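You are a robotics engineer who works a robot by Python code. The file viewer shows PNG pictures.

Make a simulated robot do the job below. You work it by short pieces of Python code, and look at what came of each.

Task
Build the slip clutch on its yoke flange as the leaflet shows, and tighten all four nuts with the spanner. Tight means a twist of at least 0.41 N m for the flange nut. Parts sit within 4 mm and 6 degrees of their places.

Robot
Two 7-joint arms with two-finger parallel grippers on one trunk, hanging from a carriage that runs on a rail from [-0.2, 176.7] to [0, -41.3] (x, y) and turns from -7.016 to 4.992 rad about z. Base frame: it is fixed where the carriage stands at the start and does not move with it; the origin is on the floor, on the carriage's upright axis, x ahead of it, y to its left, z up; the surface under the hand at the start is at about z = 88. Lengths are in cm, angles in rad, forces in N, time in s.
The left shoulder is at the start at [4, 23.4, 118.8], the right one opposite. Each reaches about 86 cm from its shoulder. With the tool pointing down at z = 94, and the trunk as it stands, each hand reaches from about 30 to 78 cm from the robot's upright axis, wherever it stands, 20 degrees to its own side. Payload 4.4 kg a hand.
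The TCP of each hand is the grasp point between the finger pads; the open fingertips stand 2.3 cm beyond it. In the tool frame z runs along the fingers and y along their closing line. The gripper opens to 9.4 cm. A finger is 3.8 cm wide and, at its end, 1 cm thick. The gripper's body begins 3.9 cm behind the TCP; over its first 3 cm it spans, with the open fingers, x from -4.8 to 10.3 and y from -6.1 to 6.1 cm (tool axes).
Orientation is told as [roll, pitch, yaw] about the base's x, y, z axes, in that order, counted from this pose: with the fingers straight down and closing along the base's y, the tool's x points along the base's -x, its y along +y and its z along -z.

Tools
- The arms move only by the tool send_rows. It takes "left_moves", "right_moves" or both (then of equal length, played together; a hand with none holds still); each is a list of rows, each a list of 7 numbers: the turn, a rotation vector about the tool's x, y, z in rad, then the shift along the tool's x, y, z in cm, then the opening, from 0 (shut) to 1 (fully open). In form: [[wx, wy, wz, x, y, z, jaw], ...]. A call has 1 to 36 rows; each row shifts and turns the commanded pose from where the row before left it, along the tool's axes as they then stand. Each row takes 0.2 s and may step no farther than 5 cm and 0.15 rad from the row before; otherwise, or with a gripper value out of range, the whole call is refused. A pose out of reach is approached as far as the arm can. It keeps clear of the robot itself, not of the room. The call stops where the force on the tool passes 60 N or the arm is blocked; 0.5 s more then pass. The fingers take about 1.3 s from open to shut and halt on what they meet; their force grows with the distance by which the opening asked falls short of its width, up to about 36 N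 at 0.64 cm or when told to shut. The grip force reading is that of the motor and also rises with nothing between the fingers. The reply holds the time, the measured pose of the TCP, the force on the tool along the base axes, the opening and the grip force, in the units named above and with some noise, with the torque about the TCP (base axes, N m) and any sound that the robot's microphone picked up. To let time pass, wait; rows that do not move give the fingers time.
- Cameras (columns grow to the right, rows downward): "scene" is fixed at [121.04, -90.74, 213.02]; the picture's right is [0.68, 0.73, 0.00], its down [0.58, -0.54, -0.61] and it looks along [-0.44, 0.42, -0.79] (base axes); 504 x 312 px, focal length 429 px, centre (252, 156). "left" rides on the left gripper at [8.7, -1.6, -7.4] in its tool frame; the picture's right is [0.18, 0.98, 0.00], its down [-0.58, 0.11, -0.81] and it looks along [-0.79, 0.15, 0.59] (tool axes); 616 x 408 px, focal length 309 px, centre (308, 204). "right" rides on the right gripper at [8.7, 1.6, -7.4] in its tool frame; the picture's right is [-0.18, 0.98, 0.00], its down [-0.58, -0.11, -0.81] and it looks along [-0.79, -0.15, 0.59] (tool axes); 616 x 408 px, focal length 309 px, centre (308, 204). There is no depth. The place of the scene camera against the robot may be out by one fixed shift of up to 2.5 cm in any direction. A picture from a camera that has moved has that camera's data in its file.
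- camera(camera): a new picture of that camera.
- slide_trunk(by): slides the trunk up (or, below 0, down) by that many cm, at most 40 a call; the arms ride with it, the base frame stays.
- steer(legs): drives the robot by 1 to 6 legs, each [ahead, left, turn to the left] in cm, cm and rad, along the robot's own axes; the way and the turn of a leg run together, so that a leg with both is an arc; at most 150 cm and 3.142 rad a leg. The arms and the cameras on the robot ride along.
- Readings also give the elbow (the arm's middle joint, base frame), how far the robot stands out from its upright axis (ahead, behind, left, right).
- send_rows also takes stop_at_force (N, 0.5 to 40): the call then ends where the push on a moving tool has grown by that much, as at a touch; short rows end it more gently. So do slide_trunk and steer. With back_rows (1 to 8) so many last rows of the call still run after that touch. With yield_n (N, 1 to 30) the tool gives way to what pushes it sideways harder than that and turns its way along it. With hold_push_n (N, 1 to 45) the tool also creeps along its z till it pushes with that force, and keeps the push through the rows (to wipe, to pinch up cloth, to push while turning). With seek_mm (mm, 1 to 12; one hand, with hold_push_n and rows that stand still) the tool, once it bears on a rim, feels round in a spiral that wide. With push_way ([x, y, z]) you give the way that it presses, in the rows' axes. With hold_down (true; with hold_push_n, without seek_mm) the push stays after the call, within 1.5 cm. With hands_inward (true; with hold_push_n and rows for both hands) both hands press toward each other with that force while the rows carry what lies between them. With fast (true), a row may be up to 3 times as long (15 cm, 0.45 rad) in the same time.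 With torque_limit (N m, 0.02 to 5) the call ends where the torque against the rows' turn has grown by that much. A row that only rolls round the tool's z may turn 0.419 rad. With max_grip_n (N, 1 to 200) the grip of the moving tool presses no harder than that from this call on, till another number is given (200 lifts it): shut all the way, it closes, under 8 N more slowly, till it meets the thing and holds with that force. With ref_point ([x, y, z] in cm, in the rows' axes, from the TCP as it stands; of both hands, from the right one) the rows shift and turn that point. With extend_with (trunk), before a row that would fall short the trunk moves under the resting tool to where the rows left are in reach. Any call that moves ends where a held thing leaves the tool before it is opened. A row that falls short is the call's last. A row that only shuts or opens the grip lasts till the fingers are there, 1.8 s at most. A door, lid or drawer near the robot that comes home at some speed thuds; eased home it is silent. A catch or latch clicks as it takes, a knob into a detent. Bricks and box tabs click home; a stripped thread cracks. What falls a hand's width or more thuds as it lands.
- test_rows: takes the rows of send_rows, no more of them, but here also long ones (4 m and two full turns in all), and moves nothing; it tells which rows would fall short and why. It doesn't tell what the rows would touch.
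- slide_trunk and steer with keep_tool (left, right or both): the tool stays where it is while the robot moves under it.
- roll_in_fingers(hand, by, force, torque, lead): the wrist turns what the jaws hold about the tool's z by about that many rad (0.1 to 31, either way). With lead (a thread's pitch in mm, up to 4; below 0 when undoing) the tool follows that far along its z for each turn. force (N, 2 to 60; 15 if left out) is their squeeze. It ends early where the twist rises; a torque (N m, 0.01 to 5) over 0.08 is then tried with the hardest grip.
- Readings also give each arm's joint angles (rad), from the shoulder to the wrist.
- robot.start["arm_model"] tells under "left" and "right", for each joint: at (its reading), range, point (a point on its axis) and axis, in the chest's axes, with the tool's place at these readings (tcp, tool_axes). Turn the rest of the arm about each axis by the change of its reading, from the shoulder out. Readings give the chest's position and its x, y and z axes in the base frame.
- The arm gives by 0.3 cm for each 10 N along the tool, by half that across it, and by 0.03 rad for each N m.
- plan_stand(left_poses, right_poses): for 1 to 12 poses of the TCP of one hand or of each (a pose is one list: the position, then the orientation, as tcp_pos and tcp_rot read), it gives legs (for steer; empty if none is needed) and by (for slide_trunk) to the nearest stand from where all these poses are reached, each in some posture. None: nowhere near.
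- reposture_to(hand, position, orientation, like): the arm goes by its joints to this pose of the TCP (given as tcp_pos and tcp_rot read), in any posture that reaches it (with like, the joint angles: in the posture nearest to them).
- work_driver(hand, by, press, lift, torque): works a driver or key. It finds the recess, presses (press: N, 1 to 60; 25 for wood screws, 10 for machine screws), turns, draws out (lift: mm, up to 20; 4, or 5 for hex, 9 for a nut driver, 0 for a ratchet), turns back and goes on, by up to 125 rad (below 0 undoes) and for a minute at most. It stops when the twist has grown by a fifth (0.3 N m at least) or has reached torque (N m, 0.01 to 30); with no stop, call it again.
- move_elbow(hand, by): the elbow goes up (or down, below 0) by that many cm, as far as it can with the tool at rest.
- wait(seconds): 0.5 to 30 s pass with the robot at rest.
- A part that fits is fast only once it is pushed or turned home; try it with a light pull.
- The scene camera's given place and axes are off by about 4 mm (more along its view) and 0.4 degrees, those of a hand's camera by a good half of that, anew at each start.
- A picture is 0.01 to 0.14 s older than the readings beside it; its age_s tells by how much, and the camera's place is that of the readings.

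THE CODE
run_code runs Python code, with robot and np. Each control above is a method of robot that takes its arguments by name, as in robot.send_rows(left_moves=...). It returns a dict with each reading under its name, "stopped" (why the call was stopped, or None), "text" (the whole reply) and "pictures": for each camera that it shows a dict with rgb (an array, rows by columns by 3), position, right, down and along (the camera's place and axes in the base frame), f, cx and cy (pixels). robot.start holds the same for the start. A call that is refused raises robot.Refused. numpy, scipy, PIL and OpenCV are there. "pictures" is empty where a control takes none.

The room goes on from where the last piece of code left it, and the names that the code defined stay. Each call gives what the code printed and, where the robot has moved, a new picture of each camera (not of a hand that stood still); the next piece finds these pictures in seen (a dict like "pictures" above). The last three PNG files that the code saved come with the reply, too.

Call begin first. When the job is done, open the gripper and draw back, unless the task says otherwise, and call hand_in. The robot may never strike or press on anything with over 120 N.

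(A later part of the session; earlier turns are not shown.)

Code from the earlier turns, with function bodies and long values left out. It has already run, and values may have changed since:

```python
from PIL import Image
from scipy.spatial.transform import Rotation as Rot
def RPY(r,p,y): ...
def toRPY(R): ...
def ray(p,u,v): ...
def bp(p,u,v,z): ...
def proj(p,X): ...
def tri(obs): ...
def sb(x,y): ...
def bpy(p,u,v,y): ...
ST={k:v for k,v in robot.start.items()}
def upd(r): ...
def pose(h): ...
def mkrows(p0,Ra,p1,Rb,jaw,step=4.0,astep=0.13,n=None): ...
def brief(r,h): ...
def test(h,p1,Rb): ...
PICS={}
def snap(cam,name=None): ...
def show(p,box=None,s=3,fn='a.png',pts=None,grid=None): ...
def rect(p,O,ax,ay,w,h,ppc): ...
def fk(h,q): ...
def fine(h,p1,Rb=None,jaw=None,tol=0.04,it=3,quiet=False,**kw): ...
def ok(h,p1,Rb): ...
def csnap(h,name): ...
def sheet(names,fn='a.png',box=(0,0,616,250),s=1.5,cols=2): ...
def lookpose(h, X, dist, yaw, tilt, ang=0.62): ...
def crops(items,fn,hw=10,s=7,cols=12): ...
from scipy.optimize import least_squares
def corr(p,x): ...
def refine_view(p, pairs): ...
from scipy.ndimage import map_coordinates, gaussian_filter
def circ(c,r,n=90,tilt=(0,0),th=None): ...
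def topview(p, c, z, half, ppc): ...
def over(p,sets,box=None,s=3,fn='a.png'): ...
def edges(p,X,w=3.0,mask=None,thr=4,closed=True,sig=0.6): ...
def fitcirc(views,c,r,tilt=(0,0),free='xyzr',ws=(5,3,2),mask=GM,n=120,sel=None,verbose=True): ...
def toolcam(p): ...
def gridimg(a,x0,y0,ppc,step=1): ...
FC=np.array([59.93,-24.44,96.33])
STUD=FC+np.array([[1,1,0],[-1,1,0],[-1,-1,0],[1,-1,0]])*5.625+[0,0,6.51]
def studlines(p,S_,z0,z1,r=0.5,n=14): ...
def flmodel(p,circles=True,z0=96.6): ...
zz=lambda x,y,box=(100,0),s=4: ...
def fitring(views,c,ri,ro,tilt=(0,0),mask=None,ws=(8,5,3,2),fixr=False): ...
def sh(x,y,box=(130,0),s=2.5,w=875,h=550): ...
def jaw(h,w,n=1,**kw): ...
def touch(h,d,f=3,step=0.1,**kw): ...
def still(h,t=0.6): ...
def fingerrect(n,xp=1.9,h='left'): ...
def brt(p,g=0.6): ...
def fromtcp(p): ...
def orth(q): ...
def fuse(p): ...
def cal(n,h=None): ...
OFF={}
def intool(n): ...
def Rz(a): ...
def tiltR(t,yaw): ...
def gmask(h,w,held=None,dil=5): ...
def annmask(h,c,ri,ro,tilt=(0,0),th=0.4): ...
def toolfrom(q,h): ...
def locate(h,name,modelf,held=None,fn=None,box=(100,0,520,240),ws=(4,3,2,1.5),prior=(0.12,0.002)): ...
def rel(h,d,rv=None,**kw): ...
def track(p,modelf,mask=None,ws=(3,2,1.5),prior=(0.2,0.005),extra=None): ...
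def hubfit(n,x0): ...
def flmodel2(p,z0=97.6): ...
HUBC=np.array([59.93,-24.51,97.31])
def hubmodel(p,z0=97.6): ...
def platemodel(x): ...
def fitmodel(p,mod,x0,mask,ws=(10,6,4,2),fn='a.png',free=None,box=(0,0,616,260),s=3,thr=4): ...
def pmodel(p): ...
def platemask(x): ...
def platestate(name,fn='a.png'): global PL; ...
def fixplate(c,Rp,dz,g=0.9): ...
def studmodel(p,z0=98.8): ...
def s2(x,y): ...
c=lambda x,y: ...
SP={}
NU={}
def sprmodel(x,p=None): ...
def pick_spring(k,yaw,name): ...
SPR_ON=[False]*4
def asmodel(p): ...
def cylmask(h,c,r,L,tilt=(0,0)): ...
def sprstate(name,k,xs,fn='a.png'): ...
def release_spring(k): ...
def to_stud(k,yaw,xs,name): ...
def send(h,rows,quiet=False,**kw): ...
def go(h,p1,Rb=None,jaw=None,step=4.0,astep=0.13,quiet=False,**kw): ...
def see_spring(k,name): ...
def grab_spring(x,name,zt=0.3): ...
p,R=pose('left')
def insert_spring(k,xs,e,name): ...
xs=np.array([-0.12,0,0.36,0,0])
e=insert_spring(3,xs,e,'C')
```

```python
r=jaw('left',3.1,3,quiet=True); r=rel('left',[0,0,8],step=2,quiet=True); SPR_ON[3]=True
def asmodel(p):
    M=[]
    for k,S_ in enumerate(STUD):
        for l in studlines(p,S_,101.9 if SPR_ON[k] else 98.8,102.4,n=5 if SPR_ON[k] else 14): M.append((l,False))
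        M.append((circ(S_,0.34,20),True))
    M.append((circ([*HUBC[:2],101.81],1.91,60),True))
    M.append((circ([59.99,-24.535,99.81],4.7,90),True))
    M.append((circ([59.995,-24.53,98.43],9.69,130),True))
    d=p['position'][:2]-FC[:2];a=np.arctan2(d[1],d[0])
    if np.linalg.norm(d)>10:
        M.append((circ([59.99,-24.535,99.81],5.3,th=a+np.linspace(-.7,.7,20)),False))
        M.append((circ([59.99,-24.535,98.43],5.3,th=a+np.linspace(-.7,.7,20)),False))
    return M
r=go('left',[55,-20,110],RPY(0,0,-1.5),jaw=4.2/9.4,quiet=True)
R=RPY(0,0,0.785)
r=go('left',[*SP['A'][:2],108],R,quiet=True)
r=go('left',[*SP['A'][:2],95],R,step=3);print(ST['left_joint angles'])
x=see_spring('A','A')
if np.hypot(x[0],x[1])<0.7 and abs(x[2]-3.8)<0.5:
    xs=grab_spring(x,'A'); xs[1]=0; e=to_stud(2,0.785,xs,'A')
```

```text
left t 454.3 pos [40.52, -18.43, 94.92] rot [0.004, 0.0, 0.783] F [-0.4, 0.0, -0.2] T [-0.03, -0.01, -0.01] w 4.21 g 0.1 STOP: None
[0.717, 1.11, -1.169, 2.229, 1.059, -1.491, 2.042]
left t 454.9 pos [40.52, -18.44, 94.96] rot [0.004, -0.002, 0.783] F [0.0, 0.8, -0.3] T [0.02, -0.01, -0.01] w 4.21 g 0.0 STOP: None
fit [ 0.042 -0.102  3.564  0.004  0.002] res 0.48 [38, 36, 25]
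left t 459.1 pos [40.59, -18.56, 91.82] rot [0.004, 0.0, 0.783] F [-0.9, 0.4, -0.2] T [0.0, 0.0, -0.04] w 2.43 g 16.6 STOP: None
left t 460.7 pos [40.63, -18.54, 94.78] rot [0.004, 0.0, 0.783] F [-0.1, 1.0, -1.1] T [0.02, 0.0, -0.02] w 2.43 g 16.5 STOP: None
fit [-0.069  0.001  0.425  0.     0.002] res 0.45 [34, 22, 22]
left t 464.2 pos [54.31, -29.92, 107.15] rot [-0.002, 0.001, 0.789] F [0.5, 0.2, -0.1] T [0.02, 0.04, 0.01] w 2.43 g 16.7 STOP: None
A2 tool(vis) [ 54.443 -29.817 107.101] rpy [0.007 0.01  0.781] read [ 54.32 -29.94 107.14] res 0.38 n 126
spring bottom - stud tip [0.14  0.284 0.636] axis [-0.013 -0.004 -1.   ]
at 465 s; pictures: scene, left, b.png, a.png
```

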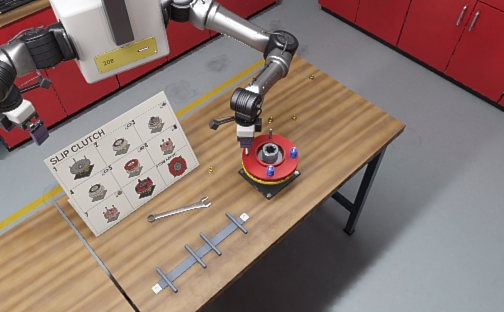

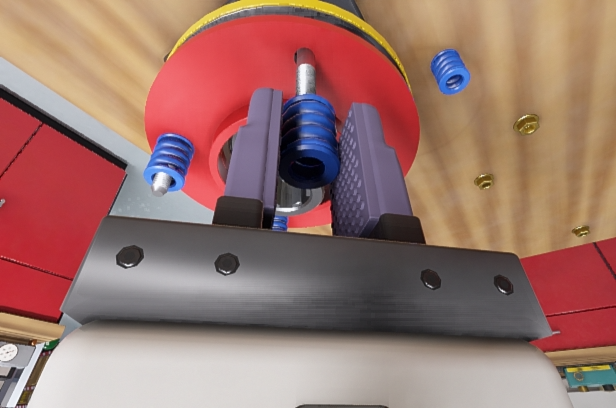

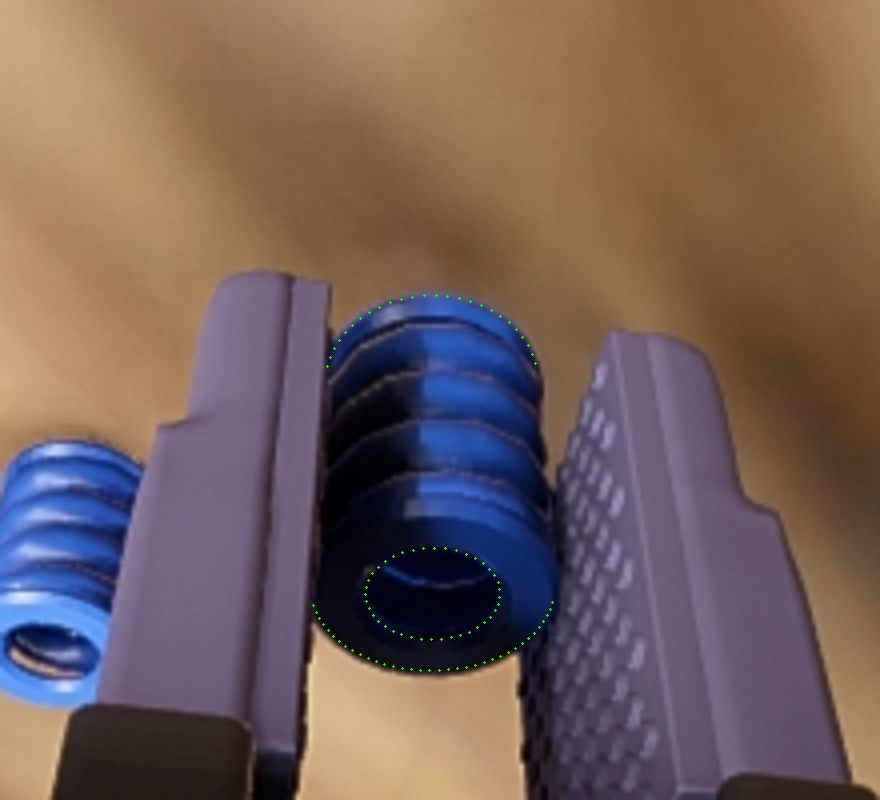

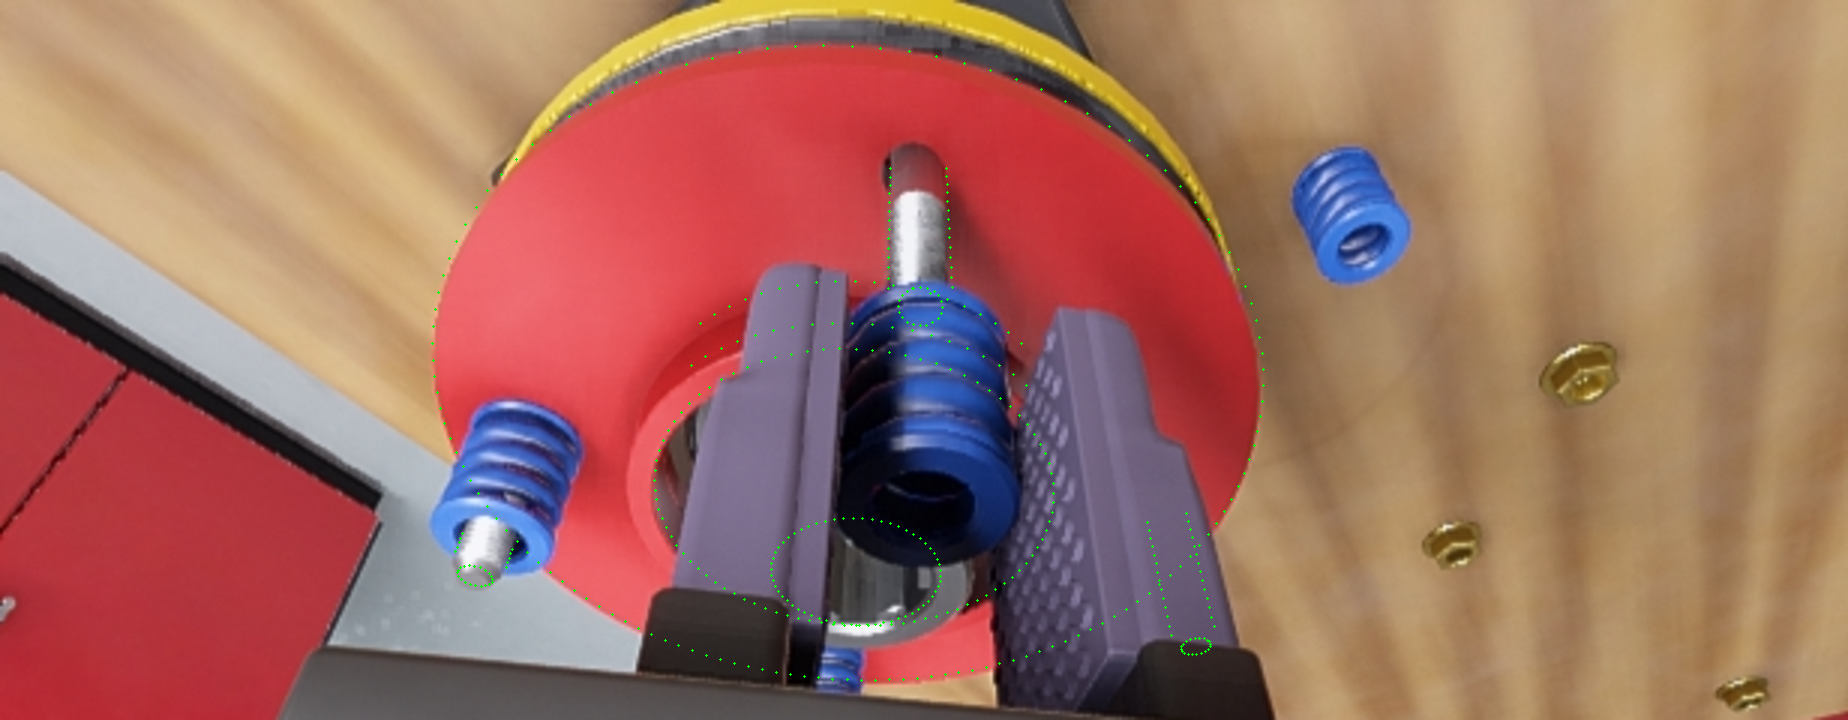

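```python
OFF['left']=np.array([0.11,0.24,0.12])
def asmodel(p):
    M=[]
    for k,S_ in enumerate(STUD):
        for l in studlines(p,S_,101.9 if SPR_ON[k] else 98.8,102.4,n=5 if SPR_ON[k] else 14): M.append((l,False))
        M.append((circ(S_,0.34,20),True))
    M.append((circ([*HUBC[:2],101.81],1.91,60),True))
    M.append((circ([59.99,-24.535,99.81],4.7,90),True))
    d=p['position'][:2]-FC[:2];a=np.arctan2(d[1],d[0]);L=np.linalg.norm(d)
    b=np.arccos(min(1,9.69/L))
    M.append((circ([59.995,-24.53,98.43],9.69,th=a+np.linspace(b+.05,2*np.pi-b-.05,100)),False))
    if b>0.3: M.append((circ([59.995,-24.53,97.76],9.69,th=a+np.linspace(-b+.1,b-.1,30)),False))
    return M
e,ax=sprstate('A2',2,xs,'b.png')
e=insert_spring(2,xs,e,'A')
```

```text
A2 tool(vis) [ 54.227 -29.998 106.969] rpy [-0.002  0.004  0.789] read [ 54.32 -29.94 107.14] res 0.19 n 145
spring bottom - stud tip [-0.037  0.097  0.504] axis [-0.002 -0.006 -1.   ]
A3 tool(vis) [ 54.24  -30.    106.764] rpy [-0.001  0.005  0.79 ] read [ 54.27 -29.78 106.95] res 0.22 n 116
spring bottom - stud tip [-0.031  0.093  0.299] axis [-0.004 -0.006 -1.   ]
A3 tool(vis) [ 54.304 -30.056 106.745] rpy [-0.002  0.005  0.788] read [ 54.35 -29.82 106.91] res 0.25 n 115
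spring bottom - stud tip [0.037 0.036 0.28 ] axis [-0.003 -0.006 -1.   ]
A3 tool(vis) [ 54.216 -30.023 106.832] rpy [0.004 0.002 0.785] read [ 54.25 -29.98 106.98] res 0.38 n 108
spring bottom - stud tip [-0.058  0.091  0.367] axis [-0.005 -0.    -1.   ]
A3 tool(vis) [ 54.361 -30.02  106.768] rpy [0.005 0.004 0.782] read [ 54.28 -29.94 106.95] res 0.40 n 109
spring bottom - stud tip [0.076 0.093 0.303] axis [-0.008 -0.    -1.   ]
A3 tool(vis) [ 54.272 -30.104 106.674] rpy [0.006 0.004 0.783] read [ 54.3  -30.1  106.84] res 0.43 n 113
spring bottom - stud tip [-0.014  0.01   0.21 ] axis [-0.008  0.    -1.   ]
left t 473.7 pos [54.3, -29.94, 105.73] rot [-0.002, 0.0, 0.789] F [1.8, 1.6, 0.4] T [0.01, -0.08, 0.02] w 2.43 g 17.0 STOP: None
left t 478.2 pos [54.29, -30.01, 102.77] rot [-0.002, 0.001, 0.789] F [1.1, 0.3, -0.3] T [0.03, -0.02, -0.01] w 2.43 g 16.2 STOP: None
left t 481.1 pos [54.24, -29.84, 102.29] rot [-0.002, 0.001, 0.789] F [0.1, 0.4, 0.0] T [0.04, -0.01, 0.03] w 2.43 g 16.7 STOP: stopped in row 12 (left hand): the force on the tool changed by as much as was asked; the commanded pose now lies on the row's line, as far along as the tool got
A4 tool(vis) [ 54.147 -30.102 101.996] rpy [-0.003  0.003  0.788] read [ 54.24 -29.84 102.29] res 0.22 n 72
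spring bottom - stud tip [-0.114 -0.007 -4.469] axis [-0.001 -0.005 -1.   ]
at 482 s; pictures: scene, left, b.png, a.png
```

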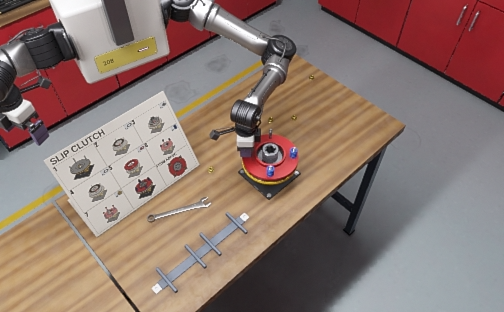

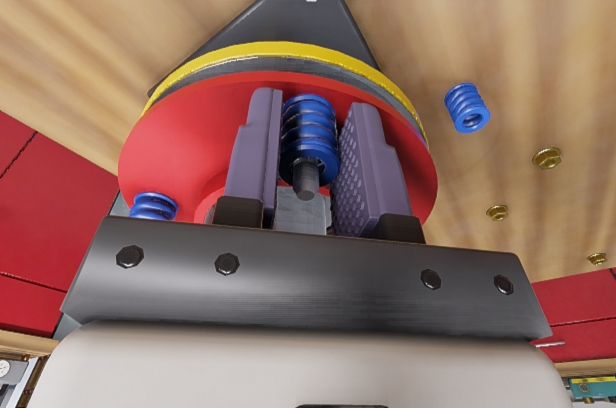

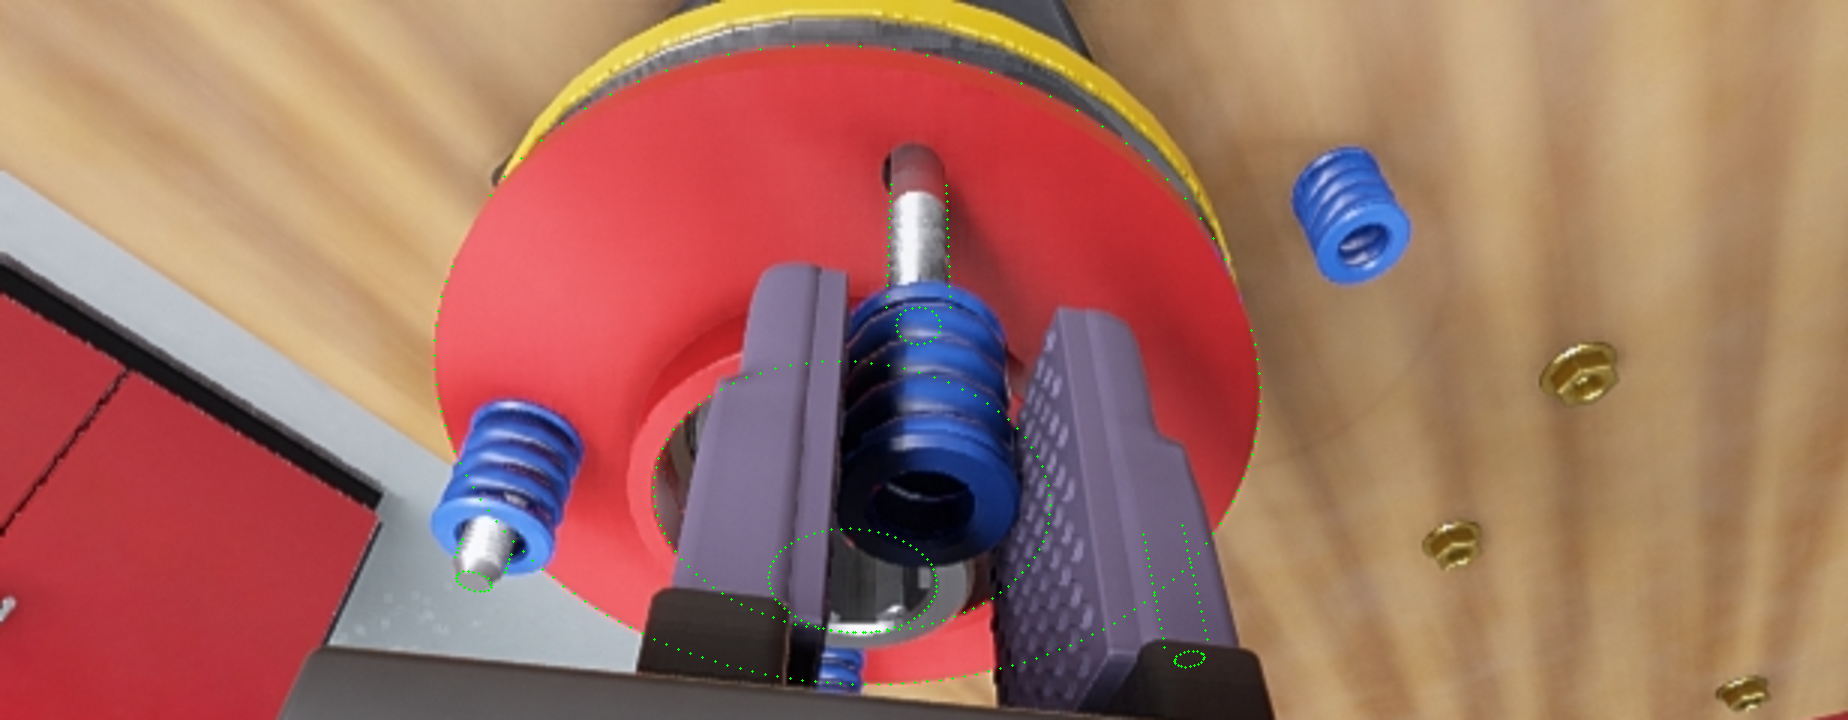

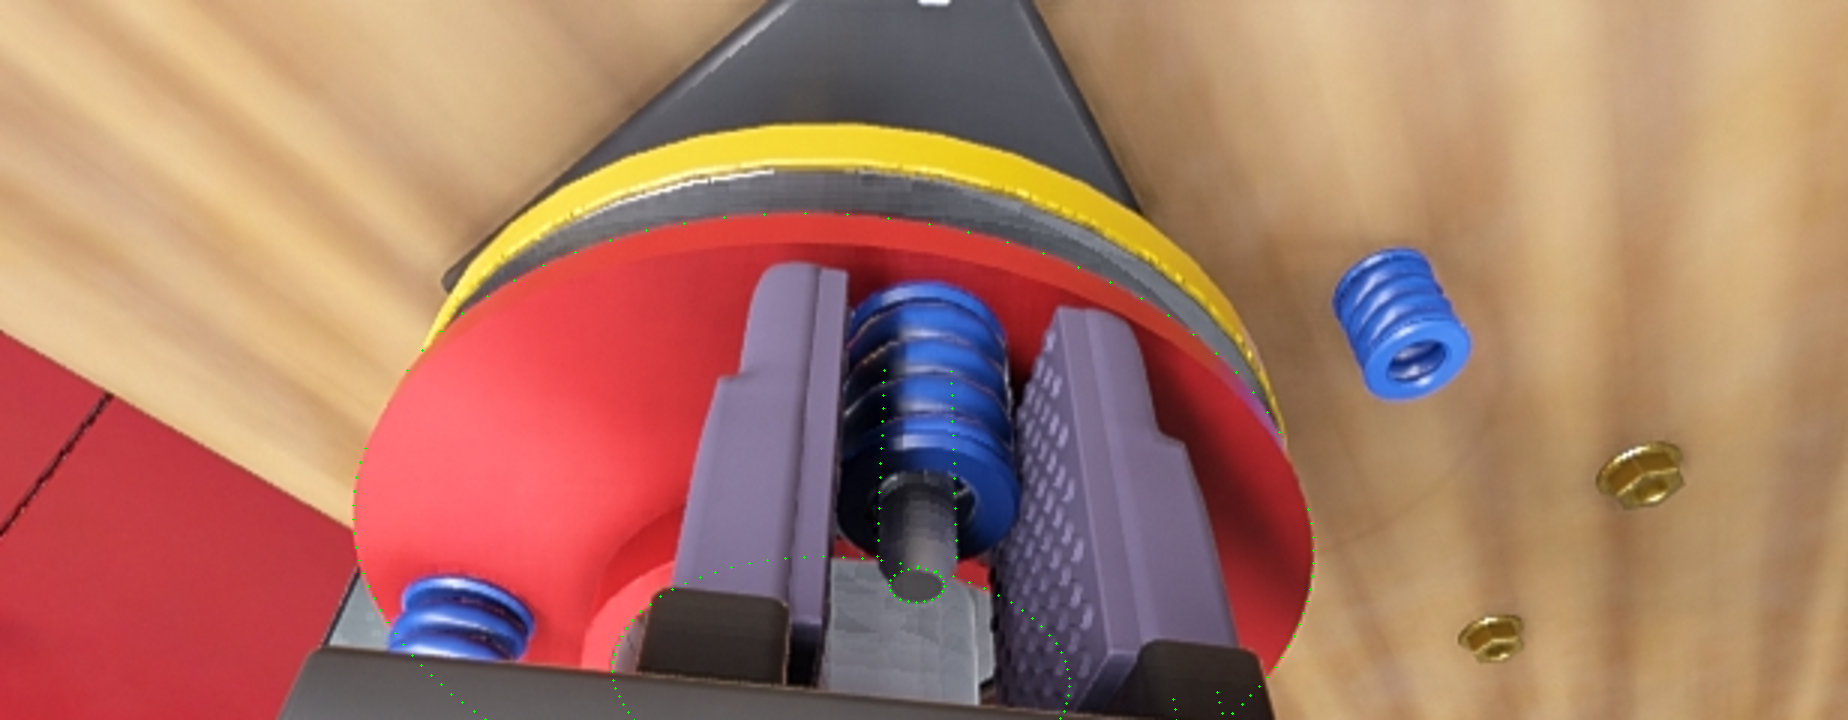

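```python
release_spring(2)
RB=RPY(0,-0.36,-0.49); X=np.array([*SP['B'][:2],91.25])
r=go('left',[42,-18,110],RPY(0,-0.1,-0.49),jaw=4.2/9.4,quiet=True)
r=go('left',X-10*RB[:,2],RB,quiet=True)
r=go('left',X-4.0*RB[:,2],RB,step=1.5,stop_at_force=5)
still('left');csnap('left','B0');t,Rt=pose('left');x0=Rt.T@(X+[0,0,0.15]-t);ax=Rt.T@[0,0,-1.]
x=fitmodel(intool('B0'),sprmodel,[*x0,-ax[1],np.arcsin(ax[0])],gmask('left',4.2),ws=(10,6,3,2),free=[0,1,2],box=(200,0,420,200),s=4);print(x0)
```

```text
left t 490.4 pos [46.45, -17.24, 94.87] rot [-0.004, -0.36, -0.484] F [0.0, -0.4, -0.6] T [-0.02, -0.02, 0.0] w 4.23 g 0.0 STOP: None
left t 491.0 pos [46.48, -17.24, 94.91] rot [-0.004, -0.356, -0.485] F [0.5, -0.6, -0.3] T [0.0, -0.01, 0.0] w 4.23 g 0.1 STOP: None
fit [-1.334  0.341  5.829 -0.004  0.356] res 0.42 [25, 32, 25]
[-0.065  0.014  3.769]
at 491 s; pictures: scene, left, a.png
```

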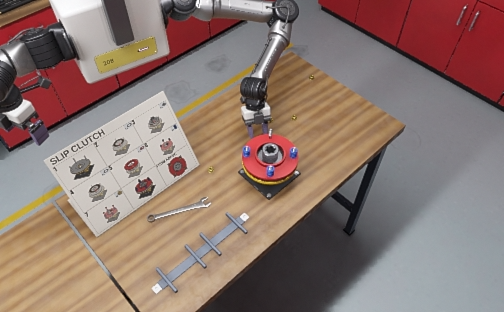

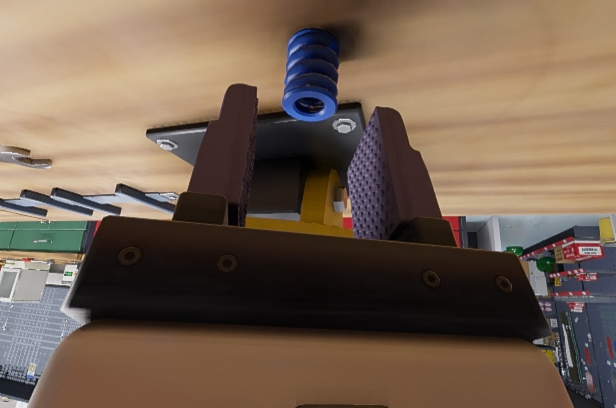

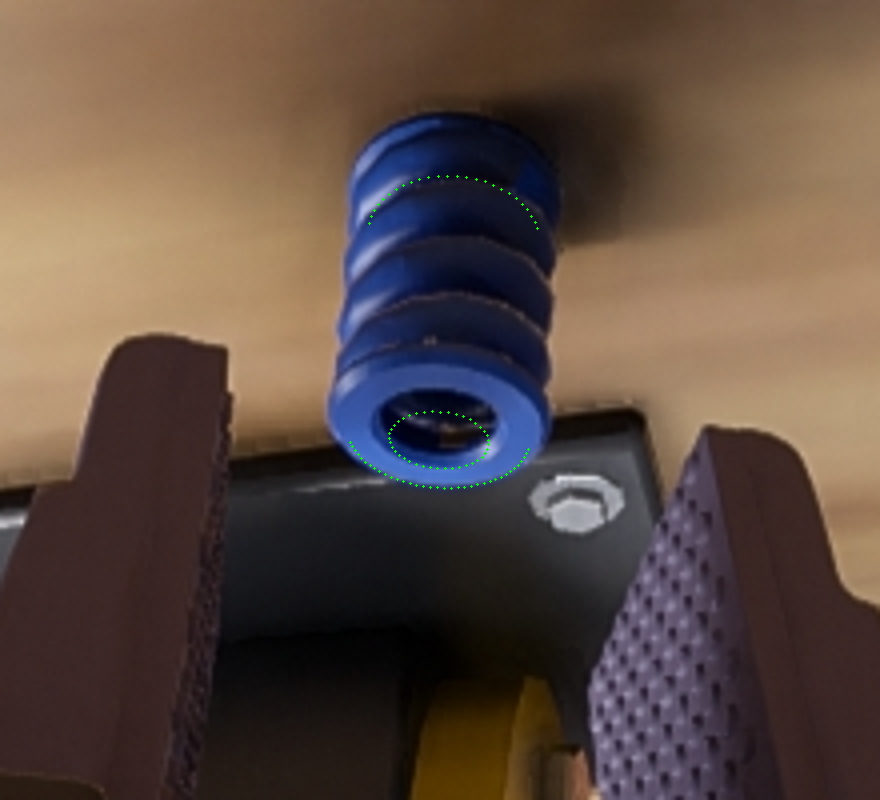

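```python
q=intool('B0');o,d=ray(q,*zz(437,421,(200,0),4))
ow=t+Rt@o;dw=Rt@d;Xw=ow+dw*(91.4-ow[2])/dw[2];x0=Rt.T@(Xw-t);print(x0)
x=fitmodel(q,sprmodel,[*x0,0,0.356],gmask('left',4.2),ws=(3,2),free=[0,1,2],box=(200,0,420,200),s=4)
assert np.linalg.norm(x[:3]-x0)<0.5
r=touch('left',Rt@(x[:3]-[-0.5,0,0.5]),f=4,step=0.25)
assert not r['stopped']
r=jaw('left',2.9,1,quiet=True); r=jaw('left',0,2,max_grip_n=18); zb=pose('left')[0][2]
r=rel('left',[-0.3,0.1,0.8],step=0.4)
r=rel('left',[-7,2,0.5],step=1.5)
r=touch('left',[0,0,-1.8],f=3,step=0.06); print(zb)
```

```text
[ 0.617 -0.059  3.516]
fit [ 0.74  -0.08   3.258  0.     0.356] res 0.28 [39, 36, 11]
left t 494.0 pos [46.16, -17.23, 91.96] rot [-0.004, -0.356, -0.485] F [-0.5, 0.1, -0.5] T [0.04, 0.0, -0.01] w 4.23 g 0.0 STOP: None
left t 495.9 pos [46.15, -17.24, 91.95] rot [-0.006, -0.356, -0.485] F [0.8, -0.3, -0.2] T [0.02, -0.02, -0.01] w 2.33 g 17.2 STOP: None
left t 496.8 pos [46.01, -17.13, 92.88] rot [-0.004, -0.356, -0.487] F [0.6, -1.1, -0.4] T [0.02, 0.01, 0.03] w 2.32 g 17.6 STOP: None
left t 498.3 pos [38.86, -15.11, 92.99] rot [-0.004, -0.356, -0.487] F [-0.1, -0.1, -0.8] T [0.01, 0.04, 0.05] w 2.32 g 17.4 STOP: None
left t 504.1 pos [38.98, -14.91, 91.97] rot [-0.004, -0.356, -0.485] F [-0.5, 0.3, 0.2] T [0.01, 0.0, 0.02] w 2.32 g 17.2 STOP: stopped in row 27 (left hand): the force on the tool changed by as much as was asked; the commanded pose now lies on the row's line, as far along as the tool got
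91.95
at 504 s; pictures: scene, left, a.png
```

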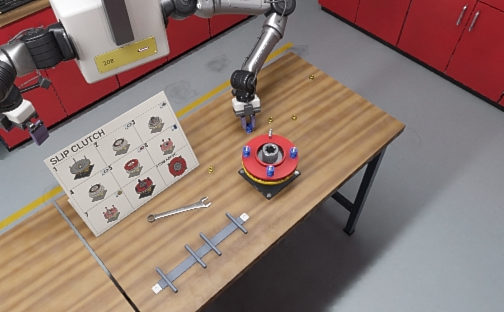

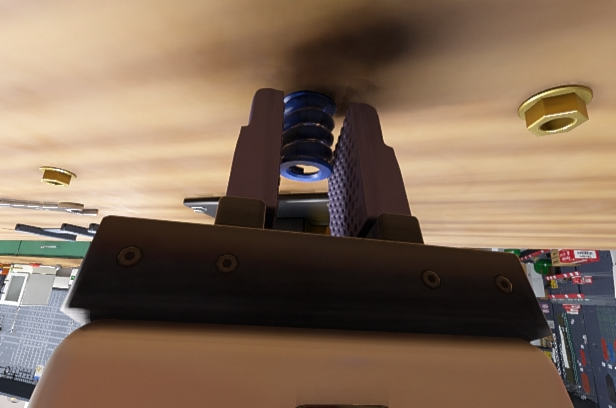

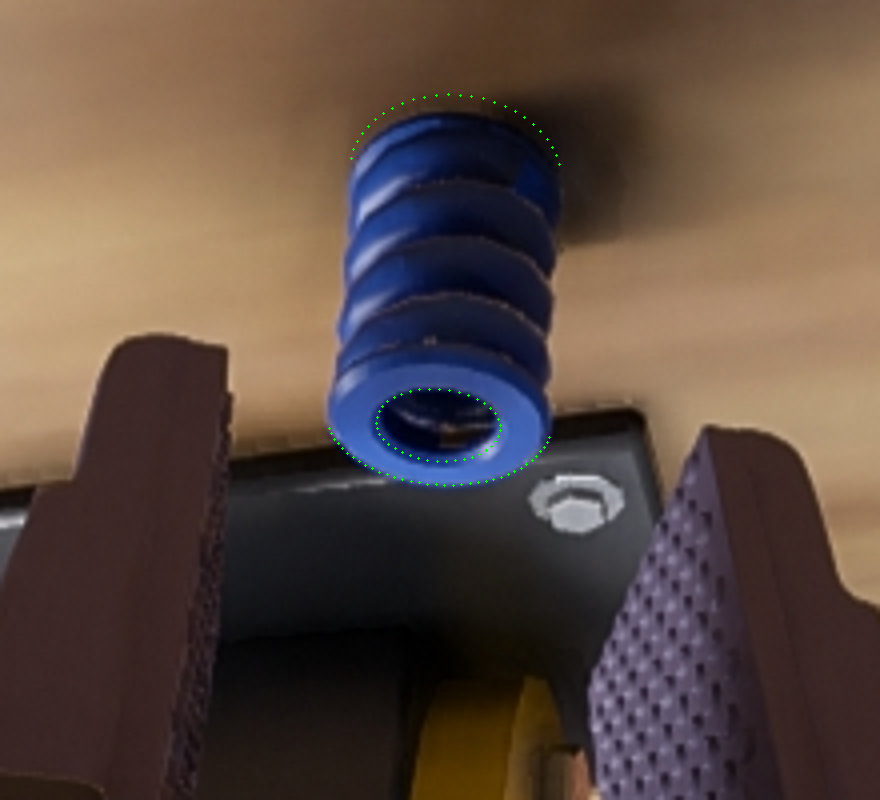

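```python
t,Rt=pose('left'); SP['B']=t+Rt@np.array([-0.75,0,0.8]); print(SP['B'])
r=jaw('left',4.2,3,quiet=True); r=rel('left',-5*Rt[:,2],step=1.5,quiet=True)
R=RPY(0,0,-0.785)
r=go('left',[*SP['B'][:2],96.5],R,step=2)
r=go('left',[*SP['B'][:2],95],R,step=2)
x=see_spring('B','B')
```

```text
[ 39.847 -15.371  91.482]
left t 507.8 pos [39.66, -15.36, 96.44] rot [-0.001, 0.006, -0.786] F [0.1, -0.2, -0.6] T [0.03, -0.02, 0.02] w 4.19 g 0.1 STOP: None
left t 508.4 pos [39.9, -15.29, 95.12] rot [0.002, -0.004, -0.786] F [0.0, -0.1, -0.7] T [0.0, -0.02, 0.01] w 4.19 g 0.1 STOP: None
left t 509.0 pos [39.9, -15.3, 95.16] rot [0.002, -0.004, -0.786] F [0.1, -0.6, -0.3] T [-0.01, 0.01, 0.02] w 4.19 g 0.0 STOP: None
fit [-0.31  -0.099  3.606  0.002  0.004] res 0.18 [24, 36, 25]
at 509 s; pictures: scene, left, a.png
```

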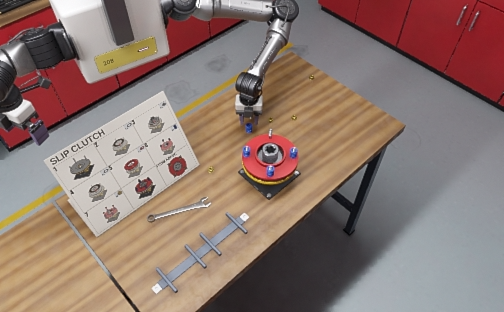

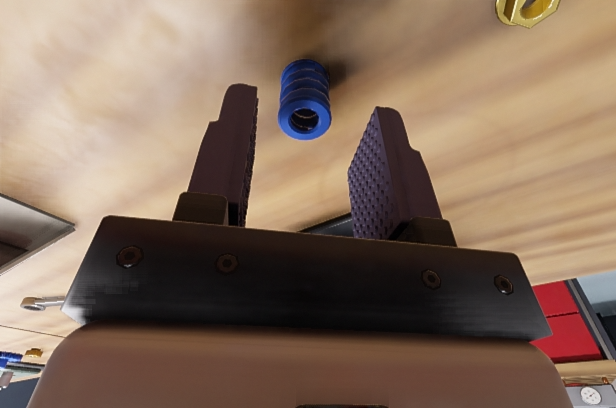

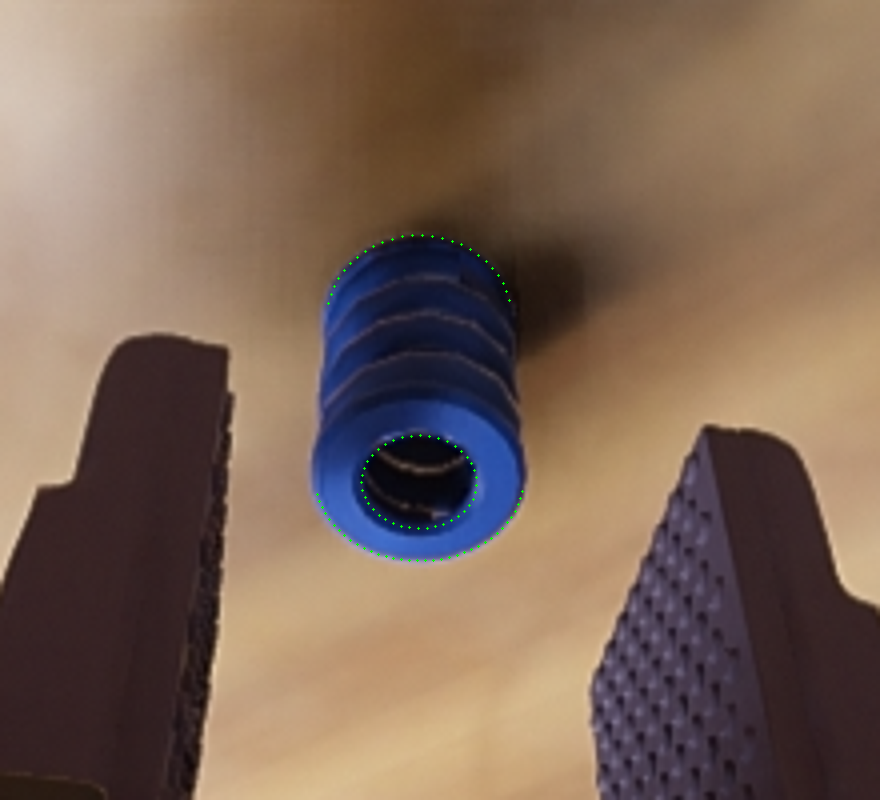

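```python
xs=grab_spring(x,'B'); xs[1]=0; e=to_stud(1,-0.785,xs,'B')
if np.hypot(*e[:2])<0.5: e=insert_spring(1,xs,e,'B')
```

```text
left t 513.1 pos [40.11, -15.59, 91.81] rot [0.002, -0.004, -0.786] F [-0.5, -0.1, -0.3] T [0.02, -0.01, 0.02] w 2.42 g 16.0 STOP: None
left t 514.8 pos [40.05, -15.55, 94.75] rot [0.002, -0.004, -0.786] F [0.3, 0.5, -0.9] T [0.0, 0.02, -0.01] w 2.42 g 16.1 STOP: None
fit [ 0.018 -0.047  0.255  0.     0.004] res 0.51 [25, 22, 21]
left t 518.2 pos [54.47, -18.47, 107.09] rot [-0.001, 0.007, -0.779] F [-0.5, -0.2, -1.0] T [0.01, 0.01, 0.02] w 2.42 g 16.5 STOP: None
B2 tool(vis) [ 54.433 -18.655 106.891] rpy [ 0.     0.008 -0.779] read [ 54.48 -18.47 107.12] res 0.21 n 161
spring bottom - stud tip [0.087 0.201 0.597] axis [-0.008  0.008 -1.   ]
B3 tool(vis) [ 54.341 -18.914 106.626] rpy [ 0.     0.008 -0.78 ] read [ 54.29 -18.75 106.79] res 0.21 n 155
spring bottom - stud tip [-0.005 -0.057  0.332] axis [-0.009  0.009 -1.   ]
B3 tool(vis) [ 54.405 -18.865 106.519] rpy [ 0.001  0.012 -0.778] read [ 54.44 -18.65 106.77] res 0.23 n 155
spring bottom - stud tip [0.05  0.005 0.225] axis [-0.011  0.012 -1.   ]
B3 tool(vis) [ 54.408 -18.861 106.523] rpy [ 0.001  0.012 -0.778] read [ 54.45 -18.66 106.78] res 0.22 n 156
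spring bottom - stud tip [0.054 0.006 0.229] axis [-0.011  0.012 -1.   ]
B3 tool(vis) [ 54.408 -18.863 106.523] rpy [ 0.001  0.012 -0.778] read [ 54.45 -18.66 106.77] res 0.22 n 154
spring bottom - stud tip [0.055 0.005 0.229] axis [-0.01   0.012 -1.   ]
B3 tool(vis) [ 54.337 -18.764 106.595] rpy [ 0.     0.01  -0.779] read [ 54.41 -18.61 106.77] res 0.20 n 153
spring bottom - stud tip [-0.015  0.098  0.301] axis [-0.01  0.01 -1.  ]
left t 527.1 pos [54.29, -18.66, 105.25] rot [-0.001, 0.004, -0.778] F [-0.8, 0.4, -1.0] T [-0.01, 0.01, -0.03] w 2.42 g 16.1 STOP: None
left t 531.4 pos [54.45, -18.68, 102.69] rot [-0.001, 0.004, -0.778] F [0.9, 0.1, -0.8] T [0.03, 0.0, 0.02] w 2.42 g 16.0 STOP: None
left t 533.5 pos [54.42, -18.52, 102.26] rot [-0.001, 0.004, -0.778] F [-0.4, -0.9, -0.1] T [-0.03, 0.03, 0.01] w 2.42 g 15.8 STOP: stopped in row 8 (left hand): the force on the tool changed by as much as was asked; the commanded pose now lies on the row's line, as far along as the tool got
B4 tool(vis) [ 54.363 -18.795 102.085] rpy [-0.002  0.008 -0.778] read [ 54.42 -18.52 102.26] res 0.03 n 63
spring bottom - stud tip [ 0.011  0.056 -4.209] axis [-0.01   0.007 -1.   ]
at 534 s; pictures: scene, left, b.png, a.png
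```

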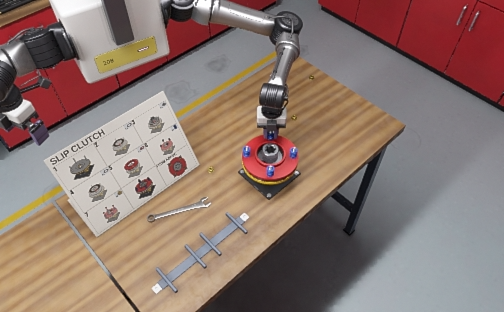

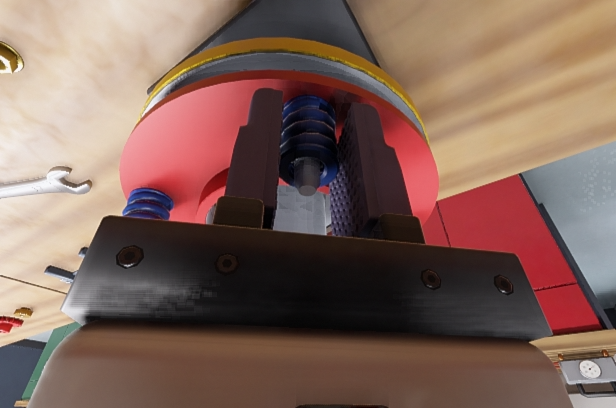

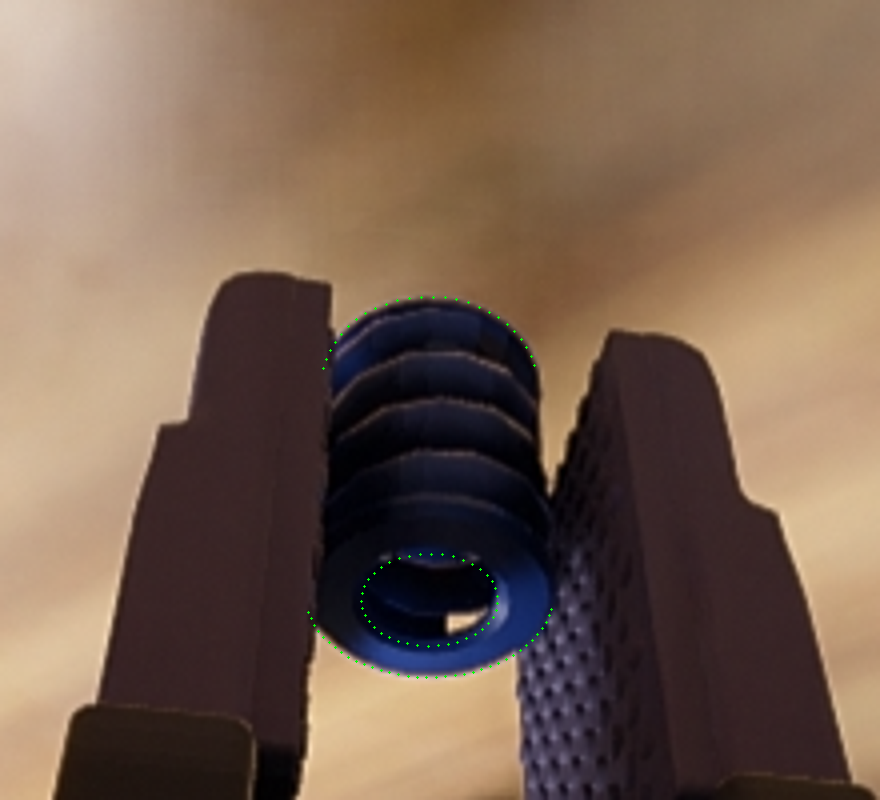

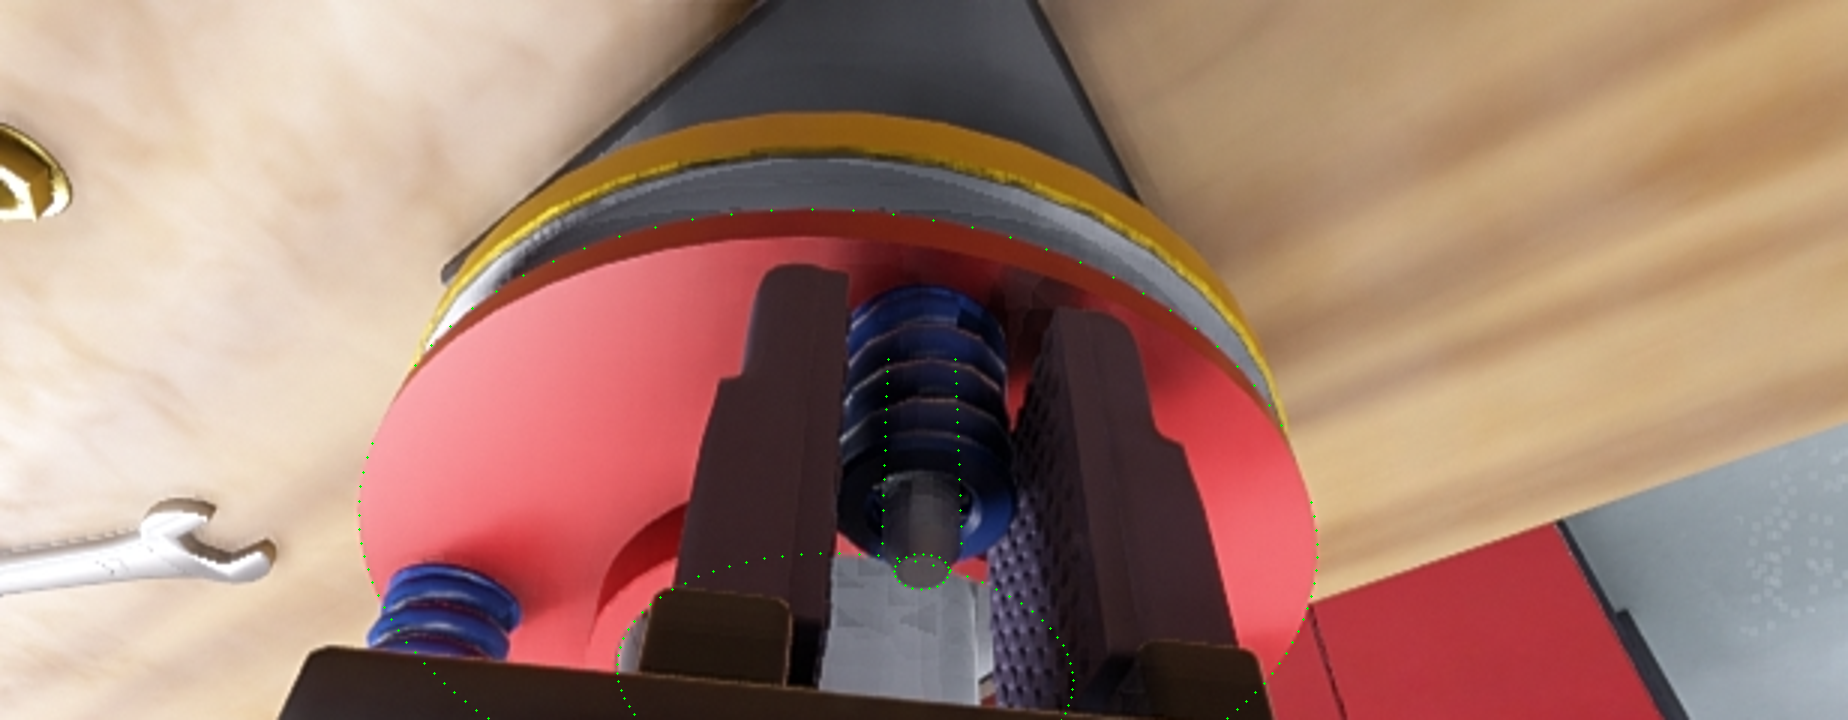

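```python
release_spring(1)
r=go('left',[46,-3,108],RPY(0,0,-0.785),jaw=5/9.4,quiet=True)
names=[]
for i,(dist,yaw,tilt) in enumerate([(15.5,-0.785,-0.25),(16,-1.6,0.3),(15.5,-2.4,0.0)]):
    t,R=lookpose('left',NU['b'],dist,yaw,tilt,ang=0.58); print(t)
    if t[2]>92.5 and ok('left',t,R):
        r=go('left',t,R,step=3); upd(robot.wait(seconds=0.5))
        csnap('left','nb%d'%i); names.append('nb%d'%i)
crops([(PICS[n],*proj(cal(n),NU['b'])) for n in names],'a.png',hw=36,s=8,cols=3)
print([proj(cal(n),NU['b']) for n in names])
```

```text
[47.235  2.897 94.276]
left t 539.4 pos [47.23, 2.95, 94.47] rot [0.001, -0.245, -0.78] F [0.0, -0.4, 0.9] T [0.03, 0.01, -0.02] w 4.99 g 0.0 STOP: None
[48.155 -0.064 94.57 ]
left t 542.0 pos [48.18, -0.01, 94.57] rot [0.005, 0.294, -1.603] F [0.1, 0.2, -0.5] T [0.0, -0.03, -0.02] w 4.99 g 0.0 STOP: None
[47.898  1.087 94.398]
left t 544.3 pos [47.84, 1.06, 94.47] rot [-0.002, 0.008, -2.403] F [0.4, 0.8, -0.5] T [-0.02, 0.02, -0.04] w 4.99 g 0.0 STOP: None
[array([294.786,  81.84 ]), array([295.059,  83.529]), array([297.877,  83.699])]
at 545 s; pictures: scene, left, a.png
```

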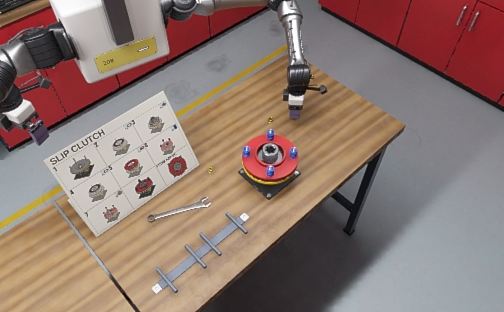

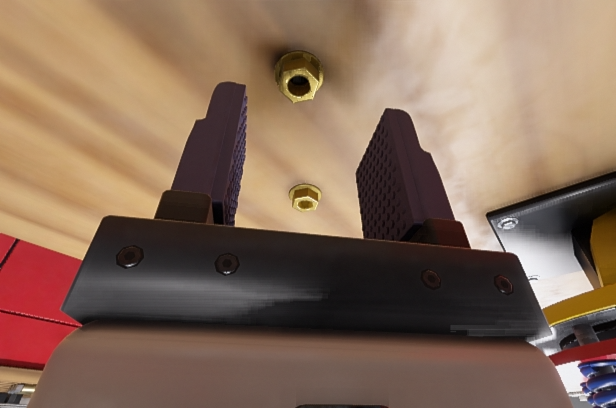

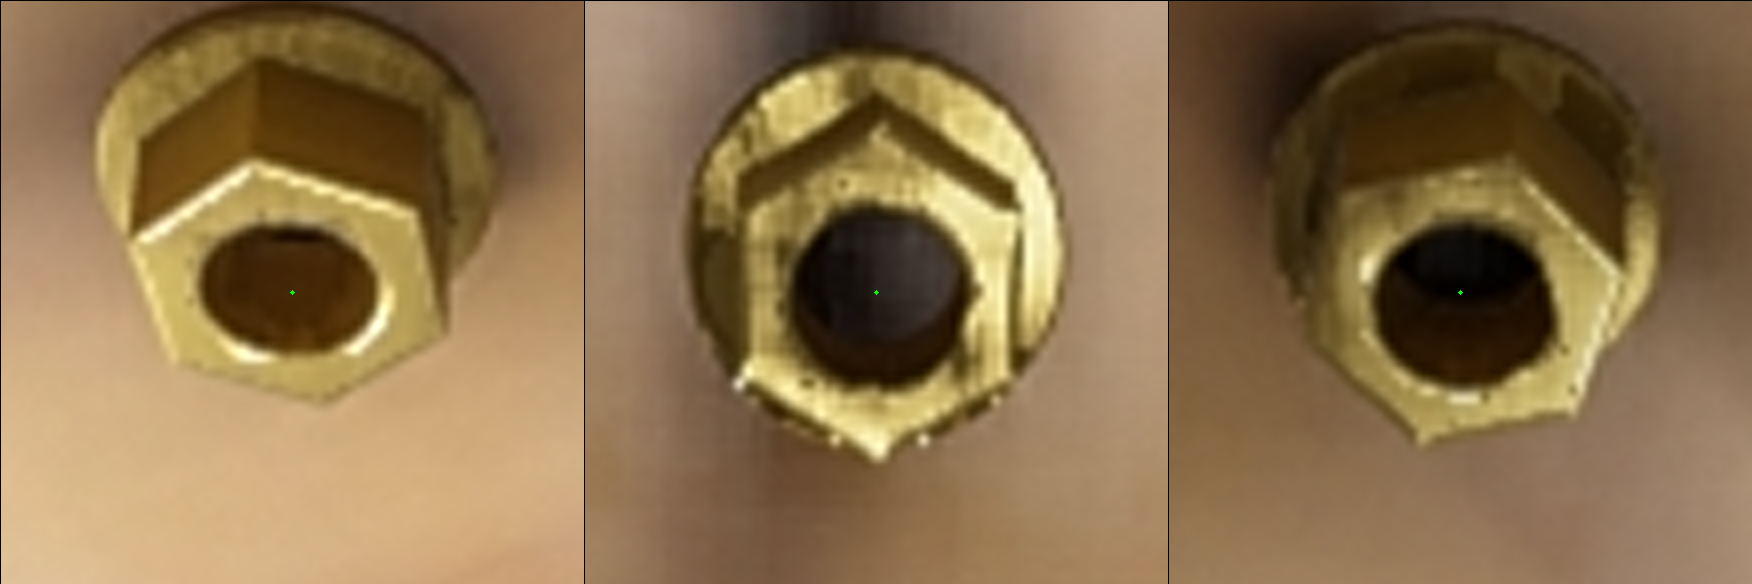

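```python
NB=[cal('nb%d'%i) for i in range(3)]
def cp(i,x,y): 
    u,v=proj(NB[i],NU['b']); return np.array([u+(x-584*i-291.5)/8,v+(y-291.5)/8])
# top corners and lower corners
tc0=[(257,160),(420,210),(448,332),(327,405),(172,362),(130,240)]; lc0=[(262,55),(420,108),(140,140)]
tc2=[(1512,152),(1622,272),(1578,415),(1422,443),(1305,335),(1342,192)]; lc2=[(1497,75),(1625,210),(1345,122)]
fl0=[(95,160),(150,55),(290,2),(430,55),(495,170),(478,250)]; fl2=[(1270,220),(1310,95),(1460,17),(1600,80),(1660,215),(1630,310)]
def res(x):
    out=[]
    for i,(tc,lc,fl_) in((0,(tc0,lc0,fl0)),(2,(tc2,lc2,fl2))):
        c=x[0:3] if i==0 else x[3:6]; a0=x[6] if i==0 else x[7]
        P6=c+0.9815*np.stack([np.cos(a0-sg*np.arange(6)*np.pi/3),np.sin(a0-sg*np.arange(6)*np.pi/3),np.zeros(6)],1)
        out+=[proj(NB[i],P6[j])-cp(i,*tc[j]) for j in range(6)]
        out+=[proj(NB[i],P6[j]-[0,0,x[8]])-cp(i,*l) for j,l in zip((0,1,5),lc)]
        for f_ in fl_:
            X=bp(NB[i],*cp(i,*f_),c[2]-x[8]-0.08); out.append([(np.linalg.norm((X-c)[:2])-x[9])*20,0])
    return np.concatenate(out)
for sg in(1,-1):
    s=least_squares(res,[*NU['b'],*NU['b'],2.4,1.0,0.8,1.25]);print(sg,s.x,s.fun.std())
```

```text
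1 [47.426  1.841 89.097 47.746  1.734 89.162  2.719  0.63   0.781  1.211] 0.43390563567677426
-1 [ 72.205 -18.657  58.4    32.379 -16.791  51.082   5.259   3.852   3.592   4.581] 10.112788220525486
at 545 s; pictures: none, as the robot has not moved
```

```python
def hexpts(c,a,n=7,r=0.9815,sides=range(6),R=np.eye(3)):
    out=[]
    for j in sides:
        A=np.array([np.cos(a+j*np.pi/3),np.sin(a+j*np.pi/3),0])*r;B=np.array([np.cos(a+(j+1)*np.pi/3),np.sin(a+(j+1)*np.pi/3),0])*r
        out.append((np.array(c)+(A+(B-A)*np.linspace(.15,.85,n)[:,None])@R.T,False))
    return out
def nutmodel(x):
    # tool frame, z down; x[3] = corner direction, x[4] = pitch
    R=Rot.from_rotvec([0,x[4],0]).as_matrix();c=x[:3]
    return hexpts(c,x[3],R=R)+[(c+circ([0,0,0.03],0.55,30)@R.T,True),(c+circ([0,0,1.03],1.21,th=np.linspace(-0.95,0.55,24))@R.T,False)]
def see_nut(name,X,zt=None,a0=None):
    still('left');csnap('left',name);t,Rt=pose('left');q=intool(name)
    x0=Rt.T@(np.array([X[0],X[1],89.25])-t)
    best=None;g=gaussian_filter(q['rgb'].astype(float),(.8,.8,0))
    gm=np.sqrt(sum(np.gradient(g,axis=a)**2 for a in(0,1)).sum(2))
    for dx in np.arange(-.7,.71,.05):
        for dy in np.arange(-.7,.71,.05):
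            for a in (np.arange(-30,30,5)*np.pi/180 if a0 is None else [a0]):
                x=np.r_[x0+[dx,dy,0],a,0];uv=proj(q,np.vstack([m[0] for m in nutmodel(x)]))
                sc=np.sqrt(map_coordinates(gm,[uv[:,1],uv[:,0]],order=1)).mean()
                if best is None or sc>best[0]: best=(sc,x)
    u,v=proj(q,best[1][:3]).astype(int)
    return fitmodel(q,nutmodel,best[1],gmask('left',ST['left_width'],dil=1),ws=(2,1.5),free=[0,1,3],box=(u-45,v-55,u+45,v+35),s=8)
NU['b']=np.array([47.65,1.75,89.1])
R=RPY(0,0,np.radians(-144))
r=go('left',[*NU['b'][:2],92.6],R,jaw=3.4/9.4,step=1.5)
x=see_nut('nb3',NU['b'],a0=0)
```

```text
left t 545.7 pos [47.75, 1.72, 92.52] rot [0.0, -0.003, -2.509] F [-0.1, 0.2, -0.3] T [-0.02, -0.02, -0.01] w 3.49 g 0.0 STOP: None
left t 546.3 pos [47.75, 1.74, 92.54] rot [0.0, -0.003, -2.509] F [0.3, 0.8, 0.2] T [0.0, 0.01, 0.0] w 3.49 g 0.2 STOP: None
fit [ 0.04   0.177  3.29  -0.059  0.   ] res 0.33 [4, 7, 5, 7, 3, 6, 30, 18]
at 546 s; pictures: scene, left, a.png
```

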